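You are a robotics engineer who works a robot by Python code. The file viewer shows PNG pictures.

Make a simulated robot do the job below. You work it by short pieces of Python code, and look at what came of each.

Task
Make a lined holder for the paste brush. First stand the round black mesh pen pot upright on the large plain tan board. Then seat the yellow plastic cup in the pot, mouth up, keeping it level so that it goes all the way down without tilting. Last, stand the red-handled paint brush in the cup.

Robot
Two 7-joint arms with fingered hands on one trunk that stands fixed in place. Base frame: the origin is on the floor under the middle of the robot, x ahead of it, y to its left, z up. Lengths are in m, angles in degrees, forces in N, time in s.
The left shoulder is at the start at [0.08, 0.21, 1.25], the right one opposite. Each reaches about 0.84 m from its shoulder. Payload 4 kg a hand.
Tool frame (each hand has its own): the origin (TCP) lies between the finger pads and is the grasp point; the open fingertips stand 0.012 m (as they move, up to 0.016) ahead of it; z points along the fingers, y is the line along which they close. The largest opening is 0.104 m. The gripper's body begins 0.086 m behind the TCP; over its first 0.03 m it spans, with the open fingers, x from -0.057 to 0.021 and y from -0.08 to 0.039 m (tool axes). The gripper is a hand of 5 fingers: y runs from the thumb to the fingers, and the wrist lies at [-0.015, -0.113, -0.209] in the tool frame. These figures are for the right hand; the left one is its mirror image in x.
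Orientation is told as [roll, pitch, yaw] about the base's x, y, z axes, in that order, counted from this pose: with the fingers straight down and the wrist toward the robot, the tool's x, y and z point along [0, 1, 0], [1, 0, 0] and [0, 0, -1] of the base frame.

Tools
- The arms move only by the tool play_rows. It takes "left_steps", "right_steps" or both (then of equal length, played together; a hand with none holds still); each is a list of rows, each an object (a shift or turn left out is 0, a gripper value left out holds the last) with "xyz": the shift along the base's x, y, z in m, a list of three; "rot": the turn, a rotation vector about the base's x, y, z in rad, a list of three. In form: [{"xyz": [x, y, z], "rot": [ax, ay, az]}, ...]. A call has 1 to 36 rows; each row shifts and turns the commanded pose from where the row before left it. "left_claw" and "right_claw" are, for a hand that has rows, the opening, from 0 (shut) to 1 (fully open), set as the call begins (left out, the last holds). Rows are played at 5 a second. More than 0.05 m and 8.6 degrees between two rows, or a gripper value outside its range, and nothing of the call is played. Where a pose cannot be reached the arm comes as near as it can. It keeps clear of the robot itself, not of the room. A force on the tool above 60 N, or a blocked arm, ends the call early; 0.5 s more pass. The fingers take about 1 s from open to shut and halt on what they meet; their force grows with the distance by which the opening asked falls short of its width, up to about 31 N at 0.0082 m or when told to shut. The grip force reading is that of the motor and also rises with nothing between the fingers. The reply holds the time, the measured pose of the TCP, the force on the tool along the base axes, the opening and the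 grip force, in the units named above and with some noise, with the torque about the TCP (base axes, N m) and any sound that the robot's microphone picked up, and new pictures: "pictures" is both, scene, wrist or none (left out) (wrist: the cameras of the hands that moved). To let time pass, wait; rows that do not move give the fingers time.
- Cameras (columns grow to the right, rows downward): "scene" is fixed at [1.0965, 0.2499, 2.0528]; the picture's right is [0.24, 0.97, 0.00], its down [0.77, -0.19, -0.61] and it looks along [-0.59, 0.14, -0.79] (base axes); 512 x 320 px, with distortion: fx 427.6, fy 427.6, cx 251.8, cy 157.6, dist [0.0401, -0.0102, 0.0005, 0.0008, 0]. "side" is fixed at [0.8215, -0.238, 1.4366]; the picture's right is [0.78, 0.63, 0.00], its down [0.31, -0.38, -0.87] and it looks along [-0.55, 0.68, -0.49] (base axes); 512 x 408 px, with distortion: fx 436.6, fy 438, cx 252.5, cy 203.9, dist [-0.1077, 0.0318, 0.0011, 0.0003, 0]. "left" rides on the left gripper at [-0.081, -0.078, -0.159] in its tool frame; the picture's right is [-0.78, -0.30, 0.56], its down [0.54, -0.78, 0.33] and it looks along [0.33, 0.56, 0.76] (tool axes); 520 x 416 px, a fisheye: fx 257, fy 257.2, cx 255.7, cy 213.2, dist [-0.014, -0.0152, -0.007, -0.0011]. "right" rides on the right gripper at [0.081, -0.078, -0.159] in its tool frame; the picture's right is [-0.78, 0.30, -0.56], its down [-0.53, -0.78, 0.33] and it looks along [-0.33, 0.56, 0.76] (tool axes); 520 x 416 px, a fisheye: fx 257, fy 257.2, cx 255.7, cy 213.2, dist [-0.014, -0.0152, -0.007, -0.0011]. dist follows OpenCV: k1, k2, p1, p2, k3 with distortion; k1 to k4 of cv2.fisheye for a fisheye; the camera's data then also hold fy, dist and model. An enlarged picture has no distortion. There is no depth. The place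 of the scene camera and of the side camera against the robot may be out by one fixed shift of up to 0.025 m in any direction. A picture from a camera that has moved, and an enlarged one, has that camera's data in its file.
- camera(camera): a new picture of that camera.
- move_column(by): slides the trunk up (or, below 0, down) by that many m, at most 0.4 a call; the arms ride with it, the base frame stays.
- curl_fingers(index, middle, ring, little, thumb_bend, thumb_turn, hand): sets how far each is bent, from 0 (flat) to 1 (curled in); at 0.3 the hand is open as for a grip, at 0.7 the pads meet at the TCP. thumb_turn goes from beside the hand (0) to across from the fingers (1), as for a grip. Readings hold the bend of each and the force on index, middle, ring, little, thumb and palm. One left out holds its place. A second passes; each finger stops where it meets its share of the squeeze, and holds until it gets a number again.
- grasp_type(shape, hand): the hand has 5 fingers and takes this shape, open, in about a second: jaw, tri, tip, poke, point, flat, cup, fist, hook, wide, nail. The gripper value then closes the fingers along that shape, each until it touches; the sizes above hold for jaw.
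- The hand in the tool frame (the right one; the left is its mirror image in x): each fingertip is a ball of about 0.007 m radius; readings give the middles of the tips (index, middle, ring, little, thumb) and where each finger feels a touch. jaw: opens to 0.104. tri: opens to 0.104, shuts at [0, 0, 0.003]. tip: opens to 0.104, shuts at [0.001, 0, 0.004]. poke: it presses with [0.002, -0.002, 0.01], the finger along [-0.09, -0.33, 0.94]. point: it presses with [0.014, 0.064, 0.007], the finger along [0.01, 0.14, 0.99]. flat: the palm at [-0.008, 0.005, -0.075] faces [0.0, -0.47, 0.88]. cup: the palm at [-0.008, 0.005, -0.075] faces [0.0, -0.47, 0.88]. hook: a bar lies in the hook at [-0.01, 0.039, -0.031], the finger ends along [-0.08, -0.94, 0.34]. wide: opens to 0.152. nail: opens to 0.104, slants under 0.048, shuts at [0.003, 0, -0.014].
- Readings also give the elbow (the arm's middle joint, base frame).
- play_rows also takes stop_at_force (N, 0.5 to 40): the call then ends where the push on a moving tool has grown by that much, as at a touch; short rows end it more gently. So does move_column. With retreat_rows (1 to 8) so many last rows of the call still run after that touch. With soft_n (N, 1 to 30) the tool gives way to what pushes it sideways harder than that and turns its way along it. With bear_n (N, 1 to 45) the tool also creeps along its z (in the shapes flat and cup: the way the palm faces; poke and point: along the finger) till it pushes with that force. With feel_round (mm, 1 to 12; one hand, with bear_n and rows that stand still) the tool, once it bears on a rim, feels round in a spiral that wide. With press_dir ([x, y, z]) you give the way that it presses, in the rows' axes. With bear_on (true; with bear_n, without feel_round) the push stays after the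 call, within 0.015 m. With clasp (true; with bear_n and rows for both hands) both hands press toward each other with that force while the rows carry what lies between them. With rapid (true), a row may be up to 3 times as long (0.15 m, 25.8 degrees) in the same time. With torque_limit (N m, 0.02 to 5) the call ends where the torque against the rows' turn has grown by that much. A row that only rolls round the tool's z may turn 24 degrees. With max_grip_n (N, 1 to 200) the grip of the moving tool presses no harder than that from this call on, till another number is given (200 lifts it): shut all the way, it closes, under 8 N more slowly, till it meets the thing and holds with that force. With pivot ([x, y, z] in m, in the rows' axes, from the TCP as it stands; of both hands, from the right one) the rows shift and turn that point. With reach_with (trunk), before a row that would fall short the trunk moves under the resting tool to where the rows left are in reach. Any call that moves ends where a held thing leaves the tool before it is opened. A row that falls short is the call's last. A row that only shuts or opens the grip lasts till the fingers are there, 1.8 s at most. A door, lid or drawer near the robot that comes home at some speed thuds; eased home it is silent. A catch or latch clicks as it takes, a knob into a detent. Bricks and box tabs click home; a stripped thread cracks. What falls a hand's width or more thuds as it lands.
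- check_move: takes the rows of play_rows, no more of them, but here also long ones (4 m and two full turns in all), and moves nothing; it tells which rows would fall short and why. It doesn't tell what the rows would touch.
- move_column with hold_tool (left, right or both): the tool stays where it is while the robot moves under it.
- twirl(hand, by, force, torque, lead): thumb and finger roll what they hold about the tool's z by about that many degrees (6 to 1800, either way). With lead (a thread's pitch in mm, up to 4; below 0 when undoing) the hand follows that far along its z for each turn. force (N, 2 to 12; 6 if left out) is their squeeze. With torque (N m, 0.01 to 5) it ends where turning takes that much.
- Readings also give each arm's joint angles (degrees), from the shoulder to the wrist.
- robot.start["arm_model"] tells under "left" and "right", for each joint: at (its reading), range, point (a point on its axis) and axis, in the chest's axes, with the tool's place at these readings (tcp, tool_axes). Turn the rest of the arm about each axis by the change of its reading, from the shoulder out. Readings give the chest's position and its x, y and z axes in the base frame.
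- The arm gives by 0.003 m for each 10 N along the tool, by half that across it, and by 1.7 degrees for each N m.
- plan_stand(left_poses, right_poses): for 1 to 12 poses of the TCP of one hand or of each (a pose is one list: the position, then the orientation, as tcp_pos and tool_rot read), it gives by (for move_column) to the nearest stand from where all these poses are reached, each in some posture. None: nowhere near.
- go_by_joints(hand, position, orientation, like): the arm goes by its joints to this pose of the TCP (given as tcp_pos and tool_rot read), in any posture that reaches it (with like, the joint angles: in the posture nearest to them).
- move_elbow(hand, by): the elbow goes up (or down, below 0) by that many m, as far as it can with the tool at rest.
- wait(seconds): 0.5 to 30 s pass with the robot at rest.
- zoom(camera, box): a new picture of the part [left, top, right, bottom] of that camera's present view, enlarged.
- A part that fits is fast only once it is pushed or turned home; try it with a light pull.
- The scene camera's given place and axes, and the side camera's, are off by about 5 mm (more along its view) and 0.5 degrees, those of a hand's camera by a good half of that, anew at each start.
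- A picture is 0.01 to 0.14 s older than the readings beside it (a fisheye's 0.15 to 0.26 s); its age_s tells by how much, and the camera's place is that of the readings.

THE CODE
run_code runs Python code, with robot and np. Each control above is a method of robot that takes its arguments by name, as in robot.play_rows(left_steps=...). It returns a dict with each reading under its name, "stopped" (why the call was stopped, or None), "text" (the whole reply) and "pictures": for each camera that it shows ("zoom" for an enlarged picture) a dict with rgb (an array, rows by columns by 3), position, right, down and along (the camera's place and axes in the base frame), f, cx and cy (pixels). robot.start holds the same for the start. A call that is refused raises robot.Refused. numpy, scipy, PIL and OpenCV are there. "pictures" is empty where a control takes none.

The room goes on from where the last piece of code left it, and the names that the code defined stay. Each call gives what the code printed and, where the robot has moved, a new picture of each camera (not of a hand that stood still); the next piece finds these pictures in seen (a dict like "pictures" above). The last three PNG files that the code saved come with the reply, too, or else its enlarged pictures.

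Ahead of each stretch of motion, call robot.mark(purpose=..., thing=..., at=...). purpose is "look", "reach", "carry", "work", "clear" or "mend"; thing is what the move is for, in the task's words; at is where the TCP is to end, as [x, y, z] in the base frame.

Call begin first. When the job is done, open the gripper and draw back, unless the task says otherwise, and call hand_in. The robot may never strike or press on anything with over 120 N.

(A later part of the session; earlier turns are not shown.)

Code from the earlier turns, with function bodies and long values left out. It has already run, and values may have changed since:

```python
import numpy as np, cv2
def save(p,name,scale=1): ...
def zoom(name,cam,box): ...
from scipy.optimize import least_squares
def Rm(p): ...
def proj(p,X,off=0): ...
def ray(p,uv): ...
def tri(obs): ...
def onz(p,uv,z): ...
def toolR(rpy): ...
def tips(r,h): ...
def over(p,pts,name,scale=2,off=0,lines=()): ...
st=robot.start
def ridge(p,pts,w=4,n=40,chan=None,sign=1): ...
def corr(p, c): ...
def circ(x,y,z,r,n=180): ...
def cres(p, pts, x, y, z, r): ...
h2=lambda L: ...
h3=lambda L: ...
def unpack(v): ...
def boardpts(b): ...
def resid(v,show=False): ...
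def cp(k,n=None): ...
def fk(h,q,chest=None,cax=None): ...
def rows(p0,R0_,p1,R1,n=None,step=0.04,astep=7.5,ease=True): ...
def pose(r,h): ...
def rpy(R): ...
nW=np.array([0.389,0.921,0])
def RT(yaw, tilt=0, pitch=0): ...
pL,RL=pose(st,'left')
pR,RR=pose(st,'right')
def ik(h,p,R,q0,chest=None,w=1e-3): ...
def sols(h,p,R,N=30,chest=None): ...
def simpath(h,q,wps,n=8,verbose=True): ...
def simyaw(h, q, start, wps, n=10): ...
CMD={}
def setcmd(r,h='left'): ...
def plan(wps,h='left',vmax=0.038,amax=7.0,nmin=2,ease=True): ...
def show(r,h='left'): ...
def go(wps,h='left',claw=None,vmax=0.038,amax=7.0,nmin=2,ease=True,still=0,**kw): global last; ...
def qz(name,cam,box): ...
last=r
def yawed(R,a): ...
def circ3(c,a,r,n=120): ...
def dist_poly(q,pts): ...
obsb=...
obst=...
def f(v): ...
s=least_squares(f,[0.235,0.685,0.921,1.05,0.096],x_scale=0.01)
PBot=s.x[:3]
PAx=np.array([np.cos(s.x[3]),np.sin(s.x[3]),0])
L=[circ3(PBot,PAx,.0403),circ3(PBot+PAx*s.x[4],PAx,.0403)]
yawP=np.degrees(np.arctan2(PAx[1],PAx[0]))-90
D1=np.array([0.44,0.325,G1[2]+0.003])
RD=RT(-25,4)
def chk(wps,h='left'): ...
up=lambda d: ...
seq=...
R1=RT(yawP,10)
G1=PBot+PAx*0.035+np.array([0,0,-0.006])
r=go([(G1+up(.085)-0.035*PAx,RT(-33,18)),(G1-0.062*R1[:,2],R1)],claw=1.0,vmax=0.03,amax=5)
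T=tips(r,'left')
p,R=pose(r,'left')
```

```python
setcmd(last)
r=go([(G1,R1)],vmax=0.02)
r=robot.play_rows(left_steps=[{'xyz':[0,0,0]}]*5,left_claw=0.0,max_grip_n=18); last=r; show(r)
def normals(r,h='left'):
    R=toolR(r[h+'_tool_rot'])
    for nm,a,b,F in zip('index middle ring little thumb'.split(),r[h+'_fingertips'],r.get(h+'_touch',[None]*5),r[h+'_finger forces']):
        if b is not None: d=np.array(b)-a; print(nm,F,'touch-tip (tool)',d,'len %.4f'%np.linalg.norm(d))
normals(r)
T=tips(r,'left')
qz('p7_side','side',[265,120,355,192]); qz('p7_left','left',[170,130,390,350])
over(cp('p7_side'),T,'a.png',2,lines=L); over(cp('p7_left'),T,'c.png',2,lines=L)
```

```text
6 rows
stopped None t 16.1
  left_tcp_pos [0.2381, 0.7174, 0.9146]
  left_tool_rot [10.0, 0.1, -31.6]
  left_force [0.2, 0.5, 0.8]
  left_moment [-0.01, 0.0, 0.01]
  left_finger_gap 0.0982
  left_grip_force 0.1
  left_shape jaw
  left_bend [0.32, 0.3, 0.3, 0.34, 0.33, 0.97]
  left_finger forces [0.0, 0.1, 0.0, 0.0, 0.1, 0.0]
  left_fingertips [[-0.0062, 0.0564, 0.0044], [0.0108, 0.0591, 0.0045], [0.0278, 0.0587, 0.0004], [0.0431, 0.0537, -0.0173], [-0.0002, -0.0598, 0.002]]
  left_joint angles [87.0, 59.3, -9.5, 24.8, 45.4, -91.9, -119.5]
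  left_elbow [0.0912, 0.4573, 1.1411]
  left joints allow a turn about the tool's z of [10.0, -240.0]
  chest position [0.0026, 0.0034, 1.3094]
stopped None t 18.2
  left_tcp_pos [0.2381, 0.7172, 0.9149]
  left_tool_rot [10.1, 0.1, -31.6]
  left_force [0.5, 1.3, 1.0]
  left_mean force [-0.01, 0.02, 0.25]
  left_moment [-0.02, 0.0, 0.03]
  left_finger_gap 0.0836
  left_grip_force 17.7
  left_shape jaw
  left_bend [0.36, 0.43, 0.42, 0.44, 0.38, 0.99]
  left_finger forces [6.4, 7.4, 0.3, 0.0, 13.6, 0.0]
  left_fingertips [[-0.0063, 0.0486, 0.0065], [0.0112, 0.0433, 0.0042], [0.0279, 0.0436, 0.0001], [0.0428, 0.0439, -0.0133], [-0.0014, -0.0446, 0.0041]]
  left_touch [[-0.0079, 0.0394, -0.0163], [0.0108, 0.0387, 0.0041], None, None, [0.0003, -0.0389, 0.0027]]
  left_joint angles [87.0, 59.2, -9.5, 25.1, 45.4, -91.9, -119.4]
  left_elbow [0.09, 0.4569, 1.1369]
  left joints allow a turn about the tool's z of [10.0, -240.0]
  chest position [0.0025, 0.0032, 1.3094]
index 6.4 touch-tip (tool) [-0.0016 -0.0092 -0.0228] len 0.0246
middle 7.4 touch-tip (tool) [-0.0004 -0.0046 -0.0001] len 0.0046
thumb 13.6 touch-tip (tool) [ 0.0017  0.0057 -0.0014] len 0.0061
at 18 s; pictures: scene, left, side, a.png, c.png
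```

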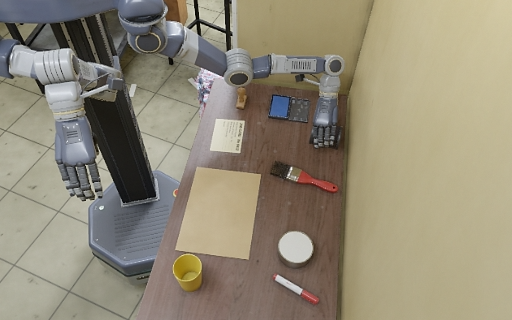

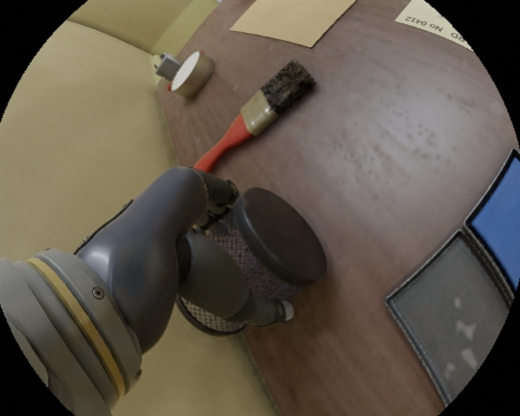

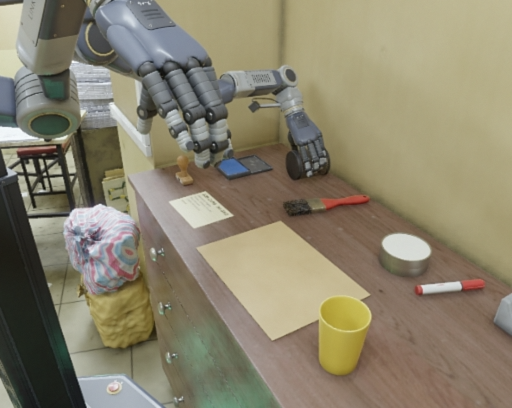

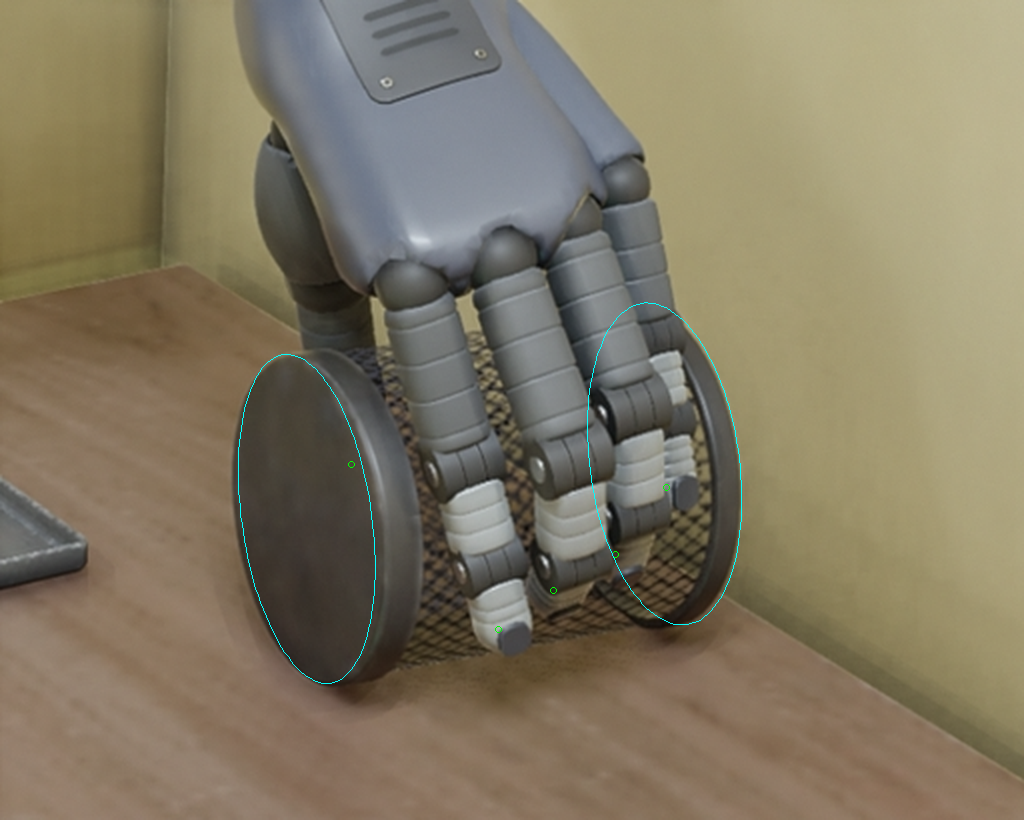

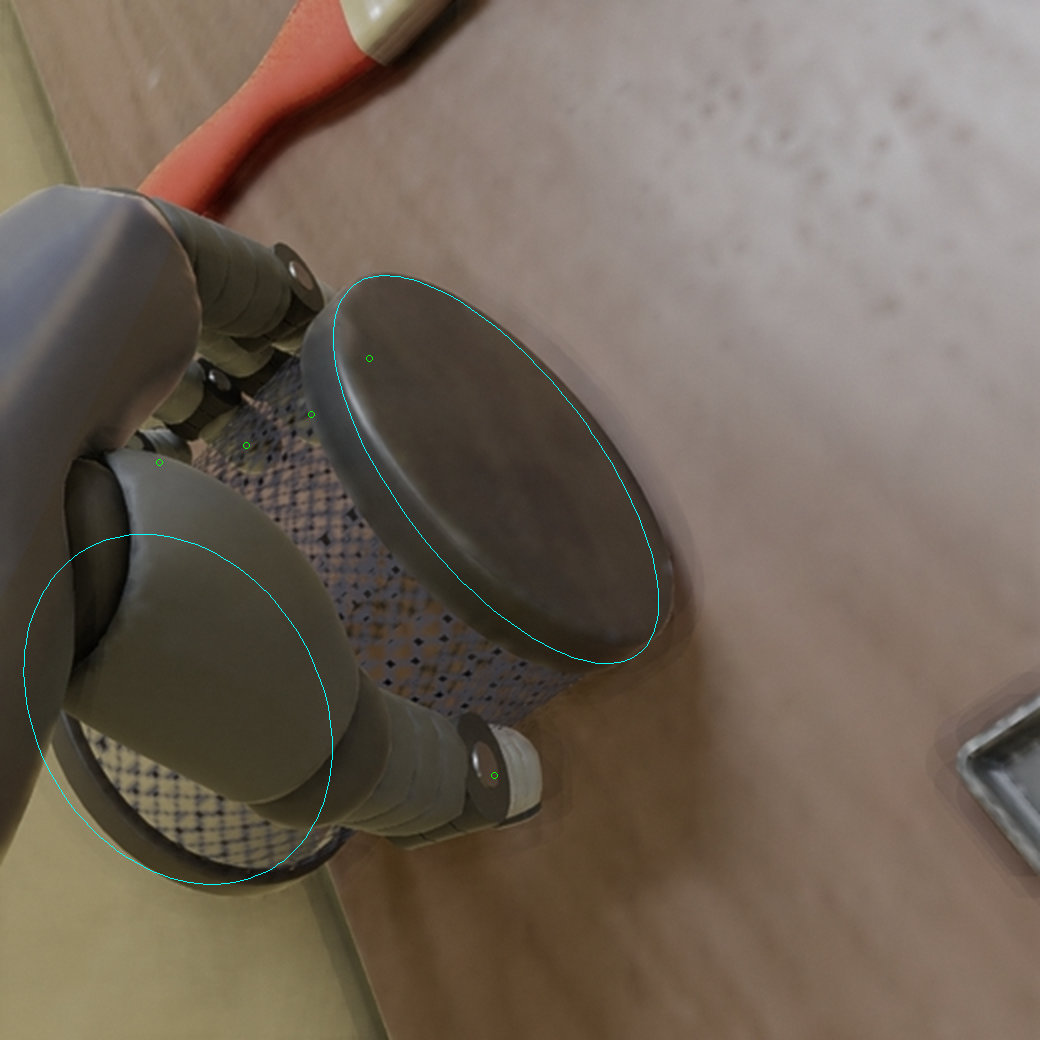

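```python
setcmd(last); pg,Rg=pose(last,'left')
D1=np.array([0.44,0.325,pg[2]+0.003])
robot.mark(purpose='mend',thing='black mesh pen pot',at=D1.tolist())
r=go([(pg+up(0.02)-0.008*PAx,Rg)],vmax=0.008,still=3); normals(r)
p,R=pose(r,'left'); dd=p-pg
L2=[l+dd for l in L]; T=tips(r,'left')
qz('p8_side','side',[260,112,350,184]); qz('p8_left','left',[170,130,390,350])
over(cp('p8_side'),T,'a.png',2,lines=L2); over(cp('p8_left'),T,'c.png',2,lines=L2)
```

```text
8 rows
stopped None t 19.9
  left_tcp_pos [0.2335, 0.7121, 0.9352]
  left_tool_rot [10.0, 0.1, -31.6]
  left_force [-0.4, -0.5, -1.1]
  left_mean force [-0.2, -0.12, -0.57]
  left_moment [-0.01, 0.01, 0.01]
  left_finger_gap 0.083
  left_grip_force 18.1
  left_shape jaw
  left_bend [0.36, 0.44, 0.43, 0.44, 0.39, 0.99]
  left_finger forces [7.5, 7.3, 0.0, 0.1, 14.6, 0.0]
  left_fingertips [[-0.0064, 0.0483, 0.0058], [0.0107, 0.0404, 0.0047], [0.0278, 0.0419, -0.0005], [0.0428, 0.0439, -0.0133], [0.0004, -0.0455, 0.004]]
  left_touch [[-0.0077, 0.0367, -0.0163], [0.0115, 0.0365, 0.004], None, None, [0.0002, -0.0407, 0.0024]]
  left_joint angles [88.0, 57.1, -9.4, 32.6, 45.3, -96.3, -116.1]
  left_elbow [0.0874, 0.4493, 1.1322]
  left joints allow a turn about the tool's z of [20.0, -250.0]
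  chest position [0.0026, 0.0035, 1.3093]
index 7.5 touch-tip (tool) [-0.0013 -0.0116 -0.0221] len 0.0250
middle 7.3 touch-tip (tool) [ 0.0008 -0.0039 -0.0007] len 0.0040
thumb 14.6 touch-tip (tool) [-0.0002  0.0048 -0.0016] len 0.0051
at 20 s; pictures: scene, left, side, a.png, c.png
```

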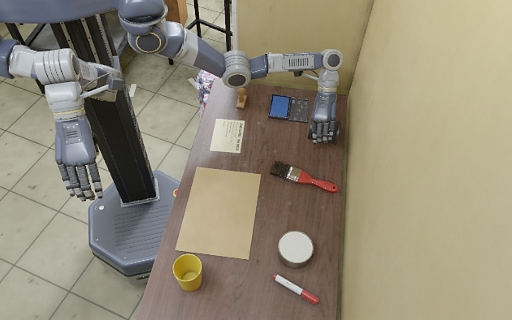

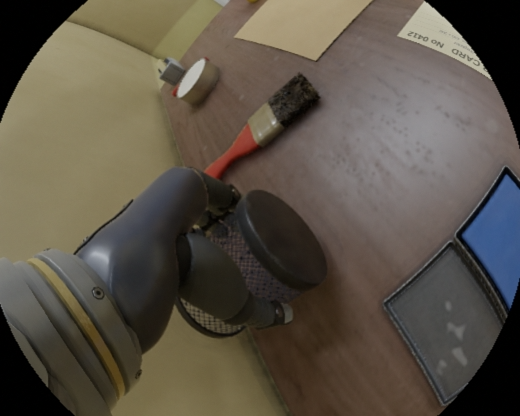

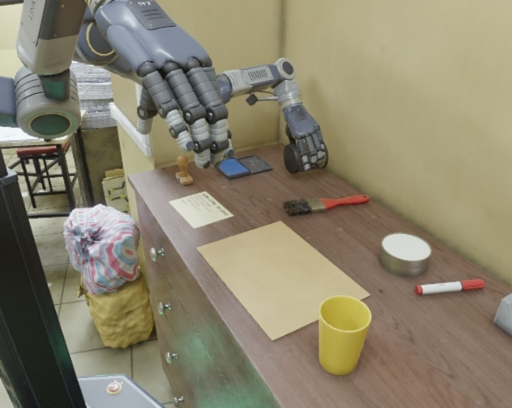

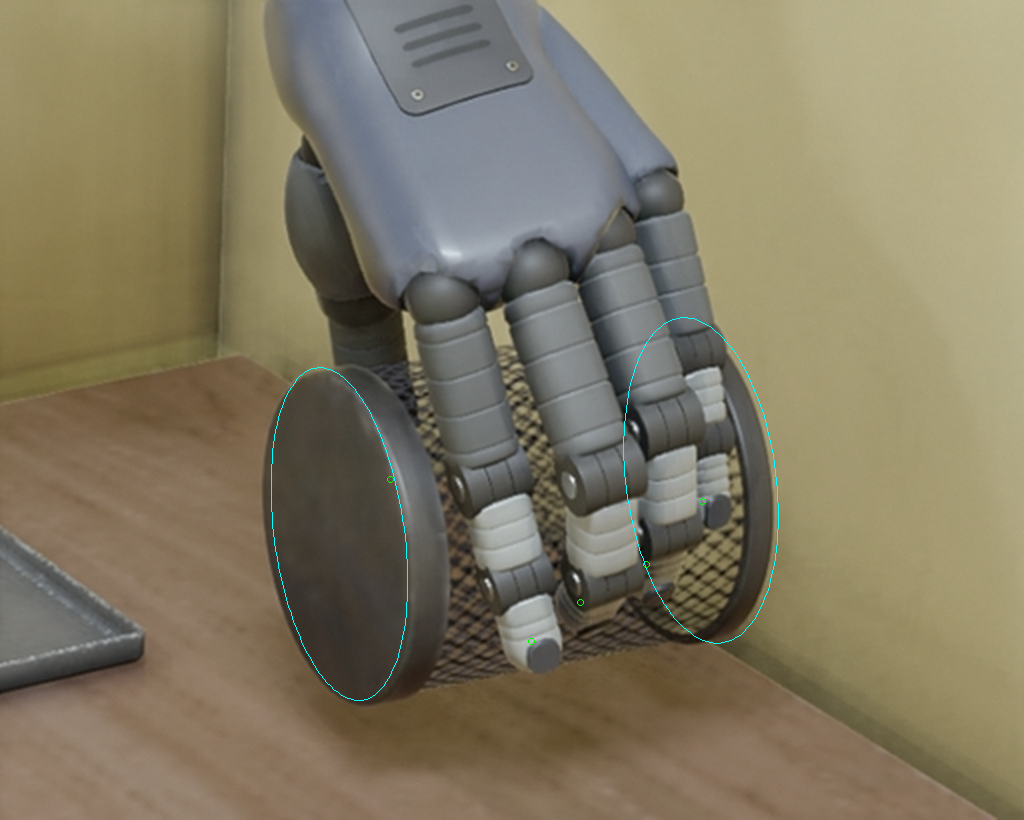

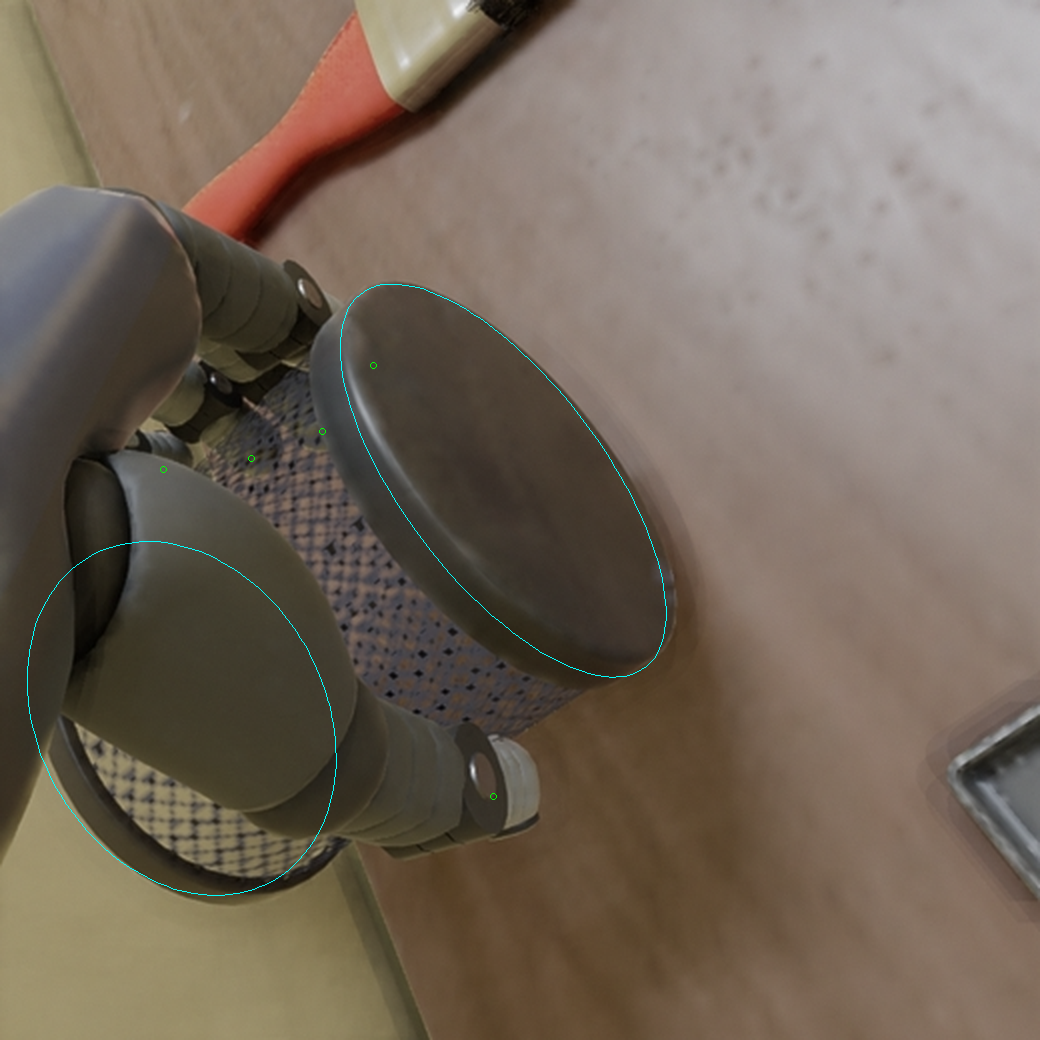

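```python
RD=yawed(Rg,4)
r=go([(pg+up(0.042)-0.07*PAx+np.array([0.025,-0.01,0]),Rg),(D1+np.array([-0.035,0.07,0.04]),RD),(D1+up(0.006),RD)],vmax=0.028); normals(r)
if not r['stopped']:
    r=go([(D1+up(-0.004),RD)],vmax=0.002,ease=False,stop_at_force=2.0); normals(r)
p,R=pose(r,'left'); M=R@Rg.T
L2=[(l-pg)@M.T+p for l in L]; T=tips(r,'left')
qz('p9_side','side',[235,205,345,293]); qz('p9_left','left',[170,130,390,350])
over(cp('p9_side'),T,'a.png',2,lines=L2); over(cp('p9_left'),T,'c.png',2,lines=L2)
```

```text
19 rows
stopped None t 24.1
  left_tcp_pos [0.4418, 0.3245, 0.9225]
  left_tool_rot [10.0, 0.0, -28.2]
  left_force [0.0, -0.4, -1.5]
  left_moment [0.03, 0.0, 0.01]
  left_finger_gap 0.083
  left_grip_force 18.4
  left_shape jaw
  left_bend [0.36, 0.43, 0.43, 0.44, 0.39, 0.99]
  left_finger forces [5.7, 8.1, 0.3, 0.0, 14.1, 0.1]
  left_fingertips [[-0.0064, 0.0483, 0.0058], [0.0107, 0.0404, 0.0047], [0.0277, 0.0426, 0.0001], [0.0428, 0.0439, -0.0133], [-0.0002, -0.045, 0.0039]]
  left_touch [[-0.0076, 0.0382, -0.0163], [0.0107, 0.0372, 0.0037], None, None, [-0.0005, -0.0397, 0.0033]]
  left_joint angles [55.2, 7.6, -26.8, 103.9, 28.5, -81.4, -56.2]
  left_elbow [0.081, 0.234, 1.0078]
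  left joints allow a turn about the tool's z of [180.0, -130.0]
  chest position [0.0024, 0.003, 1.3094]
index 5.7 touch-tip (tool) [-0.0012 -0.0101 -0.0221] len 0.0243
middle 8.1 touch-tip (tool) [ 0.     -0.0032 -0.001 ] len 0.0034
thumb 14.1 touch-tip (tool) [-0.0003  0.0053 -0.0006] len 0.0053
6 rows
stopped stopped in row 6 (left hand): the force on the tool changed by as much as was asked; the commanded pose now lies on the row's line, as far along as the tool got t 25.8
  left_tcp_pos [0.4408, 0.3263, 0.9173]
  left_tool_rot [9.9, 0.1, -27.7]
  left_force [0.1, -0.2, -0.1]
  left_moment [0.01, 0.03, 0.01]
  left_finger_gap 0.0818
  left_grip_force 18.5
  left_shape jaw
  left_bend [0.37, 0.44, 0.43, 0.44, 0.4, 0.99]
  left_finger forces [5.6, 8.2, 0.2, 0.0, 13.9, 0.1]
  left_fingertips [[-0.0064, 0.0483, 0.0058], [0.0107, 0.0404, 0.0047], [0.0277, 0.0426, 0.0001], [0.0428, 0.0439, -0.0133], [0.0012, -0.0447, 0.0038]]
  left_touch [[-0.007, 0.0376, -0.0162], [0.0109, 0.0373, 0.0035], None, None, [0.0013, -0.0403, 0.0028]]
  left_joint angles [55.2, 7.0, -26.6, 103.4, 28.2, -80.4, -56.5]
  left_elbow [0.0833, 0.2281, 1.0101]
  left joints allow a turn about the tool's z of [180.0, -130.0]
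  chest position [0.0023, 0.003, 1.3094]
  * stopped in row 6 (left hand) the force on the tool changed by as much as was asked; the commanded pose now lies on the row's line, as far along as the tool got
index 5.6 touch-tip (tool) [-0.0006 -0.0107 -0.022 ] len 0.0245
middle 8.2 touch-tip (tool) [ 0.0002 -0.0031 -0.0012] len 0.0033
thumb 13.9 touch-tip (tool) [ 0.0001  0.0044 -0.001 ] len 0.0045
at 26 s; pictures: scene, left, side, a.png, c.png
```

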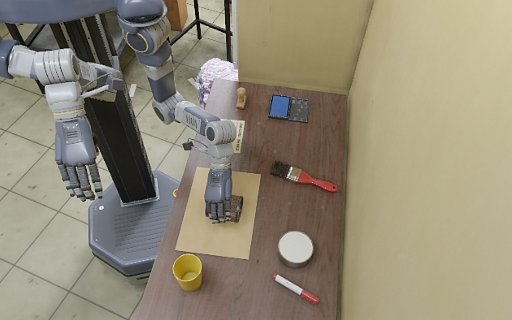

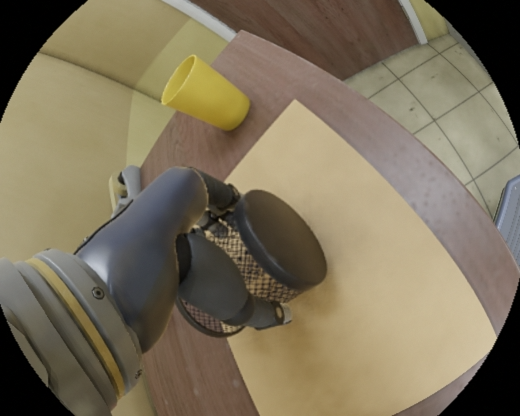

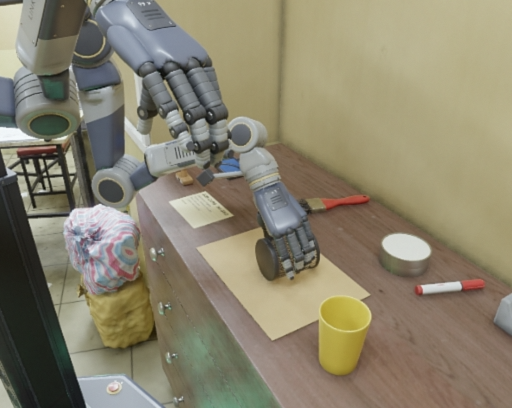

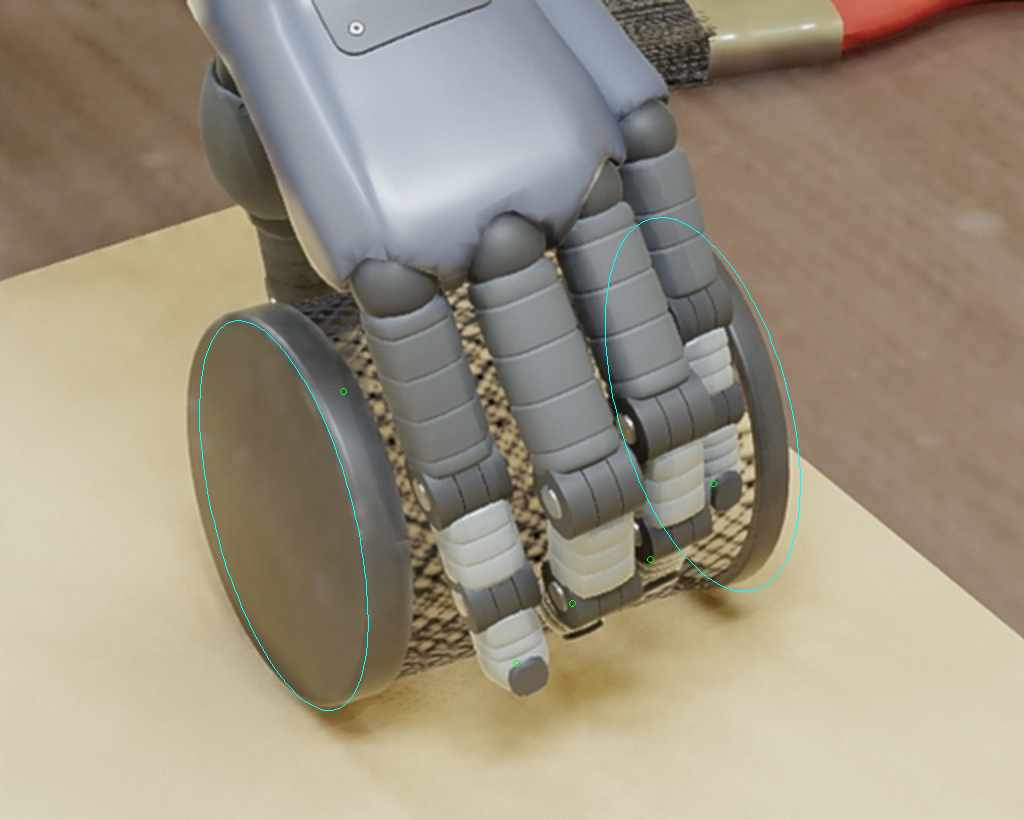

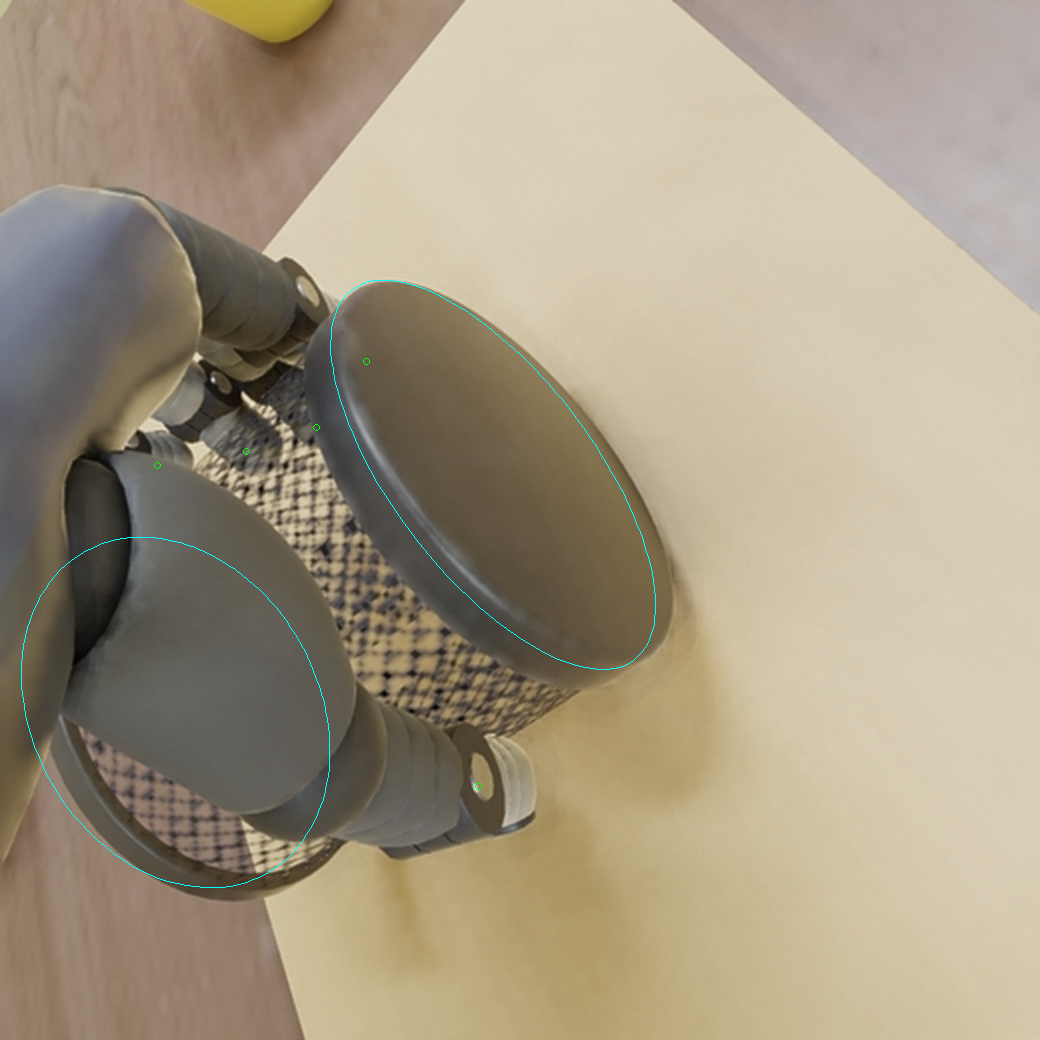

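```python
r=robot.play_rows(left_steps=[{'xyz':[0,0,0]}]*3,left_claw=1.0); last=r; show(r); setcmd(r)
RL0=toolR(st['left_tool_rot']); RR0=toolR(st['right_tool_rot'])
for nm,a,b in [('little',(222,45),(275,165)),('ring',(400,35),(378,195))]:
    X,e=tri([(cp('fr_side'),h2([a])[0]),(cp('fr_scene'),h2([b])[0])]); print(nm,RR0.T@(X-pR)*[-1,1,1],e)
for nm,a,b in [('index',(588,60),(325,100)),('middle',(690,35),(450,85))]:
    X,e=tri([(cp('fl_side'),h2([a])[0]),(cp('fl_scene'),h2([b])[0])]); print(nm,RL0.T@(X-pL),e)
qz('q_side','side',[235,215,345,303]); qz('q_left','left',[170,130,390,350]); qz('q_scene','scene',[185,180,265,230])
p,R=pose(r,'left')
PB2=np.mean(L2[0][:-1],0); PA2=M@PAx; print(PB2,PA2)
over(cp('q_side'),tips(r,'left'),'a.png',2,lines=L2); over(cp('q_scene'),[],'b.png',2,lines=L2); over(cp('q_left'),[],'c.png',2,lines=L2)
```

```text
stopped None t 31.3
  left_tcp_pos [0.4408, 0.3263, 0.9173]
  left_tool_rot [9.9, 0.1, -27.7]
  left_force [0.2, -0.4, -0.2]
  left_mean force [0.01, -0.02, 0.01]
  left_moment [-0.01, 0.02, 0.05]
  left_finger_gap 0.095
  left_grip_force 0.1
  left_shape jaw
  left_bend [0.32, 0.3, 0.3, 0.3, 0.35, 0.97]
  left_finger forces [0.0, 0.0, 0.0, 0.0, 0.0, 0.0]
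  left_fingertips [[-0.0058, 0.058, 0.0032], [0.0117, 0.0584, 0.0047], [0.0276, 0.0592, 0.0003], [0.0428, 0.0566, -0.0182], [-0.0005, -0.0586, 0.0012]]
  left_joint angles [55.2, 7.0, -26.6, 103.4, 28.2, -80.4, -56.5]
  left_elbow [0.0833, 0.2281, 1.0101]
  left joints allow a turn about the tool's z of [180.0, -130.0]
  chest position [0.0023, 0.003, 1.3094]
little [ 0.0481  0.0205 -0.0831] [0.0006, 0.0006]
ring [ 0.0303  0.0302 -0.0814] [0.0005, 0.0005]
index [-0.0116  0.0298 -0.079 ] [0.001, 0.001]
middle [ 0.0096  0.0349 -0.082 ] [0.0003, 0.0003]
[0.4249 0.296  0.9223] [ 0.4671  0.8842 -0.0035]
at 32 s; pictures: scene, left, side, a.png, b.png, c.png
```

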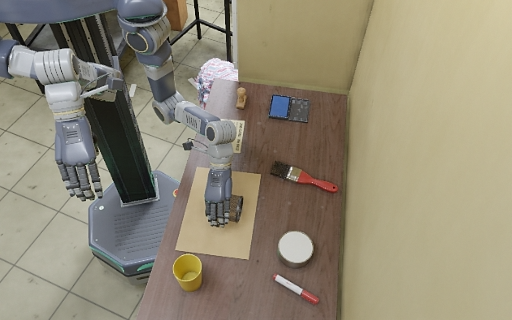

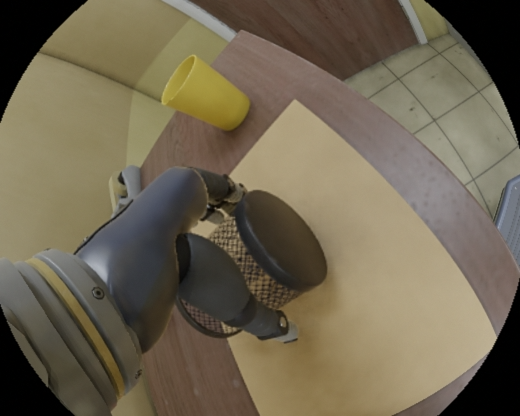

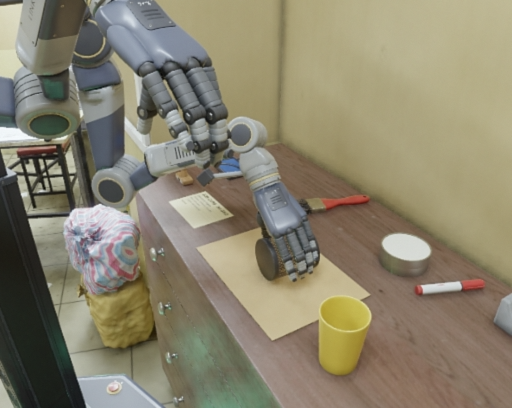

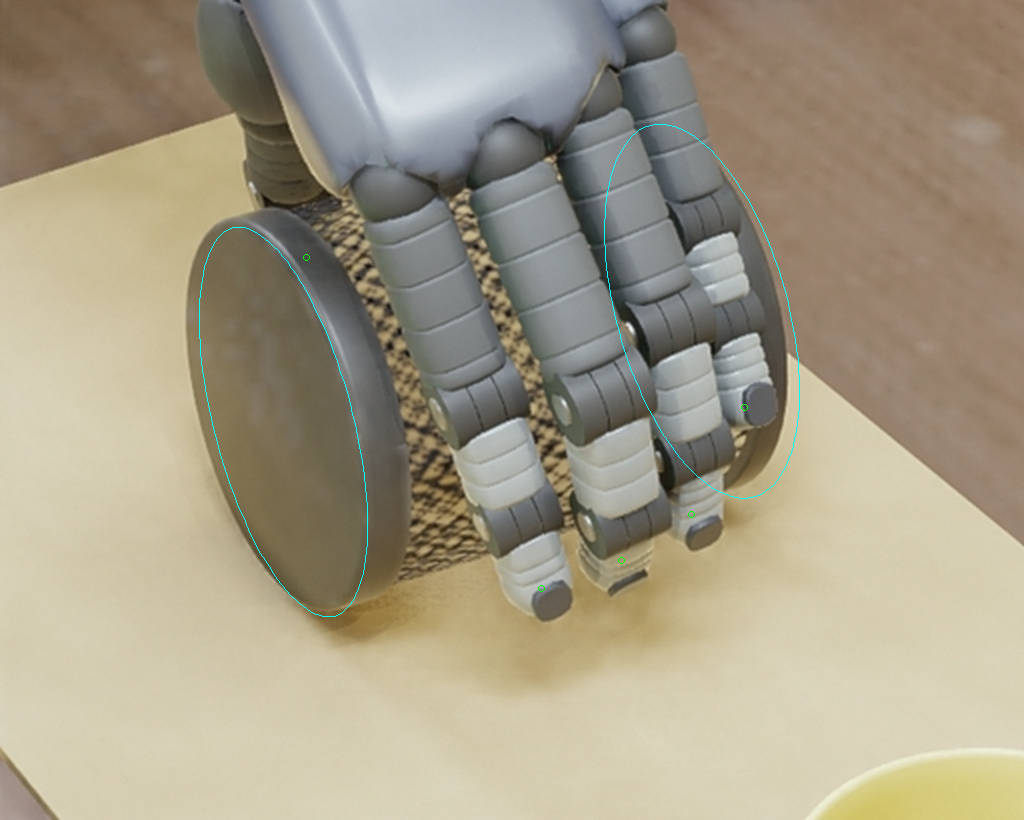

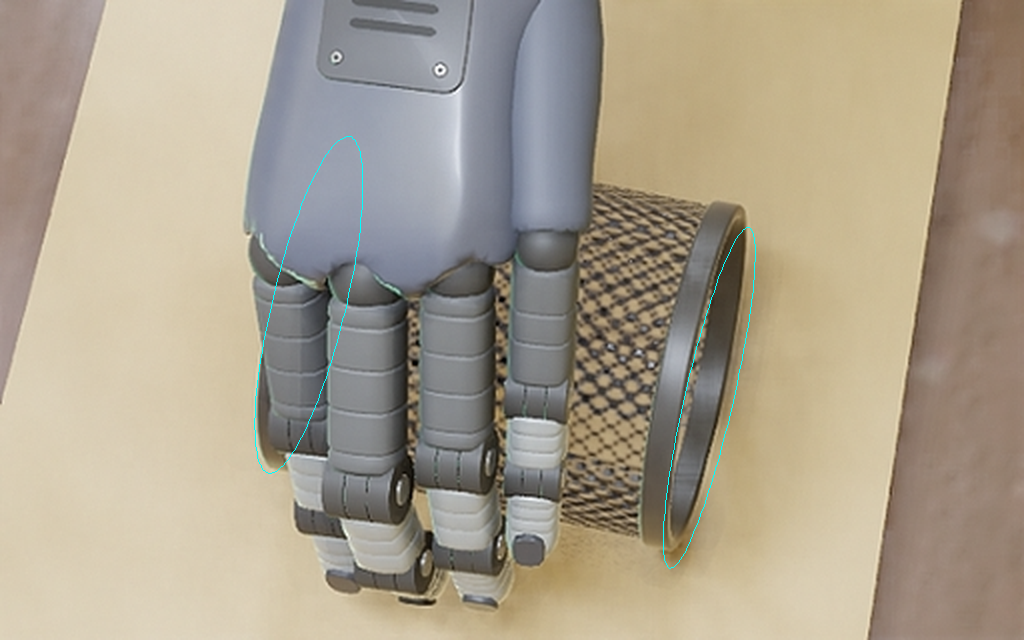

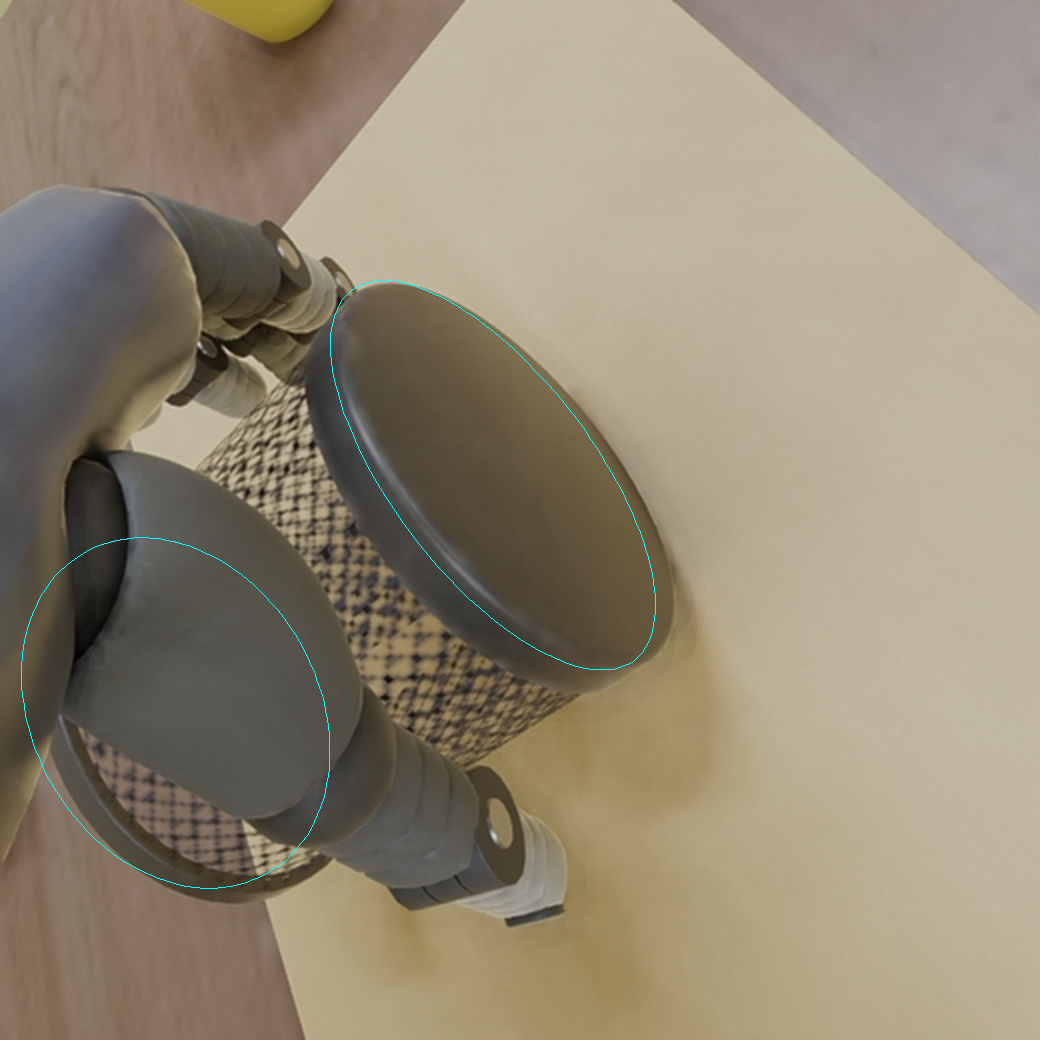

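```python
PA2=np.array([PA2[0],PA2[1],0]); PA2/=np.linalg.norm(PA2); yaw2=np.degrees(np.arctan2(PA2[1],PA2[0]))-90
R2=RT(yaw2,-28); PB2=PB2-0.002*R2[:,1]-0.001*PA2; PB2[2]=0.9228
G2=PB2+PA2*0.052+up(-0.003)+0.001*R2[:,1]; print(G2,yaw2)
robot.mark(purpose='mend',thing='black mesh pen pot',at=G2.tolist())
r=go([(G2,R2)],amax=6,still=1)
r=robot.play_rows(left_steps=[{'xyz':[0,0,0]}]*5,left_claw=0.0,max_grip_n=18); last=r; show(r); normals(r)
L3=[circ3(PB2,PA2,.0403),circ3(PB2+PA2*.0965,PA2,.0403)]
qz('r_side','side',[235,215,345,303]); qz('r_left','left',[170,130,390,350]); qz('r_scene','scene',[185,180,265,230])
over(cp('r_side'),tips(r,'left'),'a.png',2,lines=L3); over(cp('r_scene'),[],'b.png',2,lines=L3); over(cp('r_left'),[],'c.png',2,lines=L3)
```

```text
[0.4478 0.3415 0.9198] -27.849362858519243
10 rows
stopped None t 35.0
  left_tcp_pos [0.4468, 0.3408, 0.9207]
  left_tool_rot [-28.1, -0.1, -27.9]
  left_force [0.1, 0.7, 0.0]
  left_moment [-0.02, 0.0, -0.02]
  left_finger_gap 0.095
  left_grip_force 0.1
  left_shape jaw
  left_bend [0.32, 0.3, 0.3, 0.3, 0.35, 0.97]
  left_finger forces [0.0, 0.1, 0.0, 0.1, 0.0, 0.1]
  left_fingertips [[-0.0058, 0.058, 0.0032], [0.0117, 0.0584, 0.0047], [0.0276, 0.0592, 0.0003], [0.0428, 0.0566, -0.0182], [-0.0005, -0.0586, 0.0012]]
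  left_joint angles [53.2, 30.2, -18.6, 69.1, 55.1, -99.3, -47.1]
  left_elbow [0.1546, 0.3232, 1.0398]
  left joints allow a turn about the tool's z of [60.0, -110.0]
  chest position [0.0022, 0.0024, 1.31]
stopped None t 37.3
  left_tcp_pos [0.4469, 0.341, 0.9206]
  left_tool_rot [-27.8, -0.2, -28.0]
  left_force [-0.6, 0.7, 0.9]
  left_mean force [-0.06, 0.16, 0.15]
  left_moment [0.03, 0.01, -0.04]
  left_finger_gap 0.0709
  left_grip_force 17.9
  left_shape jaw
  left_bend [0.43, 0.43, 0.45, 0.46, 0.43, 0.98]
  left_finger forces [9.6, 4.9, 2.2, 0.6, 17.6, 0.0]
  left_fingertips [[-0.0066, 0.0413, 0.0042], [0.011, 0.0425, 0.0045], [0.0269, 0.04, -0.0003], [0.0415, 0.0412, -0.0124], [-0.0012, -0.0455, 0.0033]]
  left_touch [[-0.0058, 0.0387, 0.0034], [0.0111, 0.0373, 0.0044], [0.0259, 0.0358, -0.0017], [0.0407, 0.0344, -0.0264], [-0.0012, -0.0395, 0.0026]]
  left_joint angles [53.2, 30.2, -18.7, 69.1, 55.0, -99.2, -47.1]
  left_elbow [0.1546, 0.3232, 1.0398]
  left joints allow a turn about the tool's z of [60.0, -110.0]
  chest position [0.002, 0.0023, 1.31]
index 9.6 touch-tip (tool) [ 0.0008 -0.0026 -0.0008] len 0.0028
middle 4.9 touch-tip (tool) [ 0.0001 -0.0052 -0.0001] len 0.0052
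ring 2.2 touch-tip (tool) [-0.001  -0.0042 -0.0014] len 0.0045
little 0.6 touch-tip (tool) [-0.0008 -0.0068 -0.014 ] len 0.0156
thumb 17.6 touch-tip (tool) [ 0.      0.006  -0.0007] len 0.0060
at 37 s; pictures: scene, left, side, a.png, b.png, c.png
```

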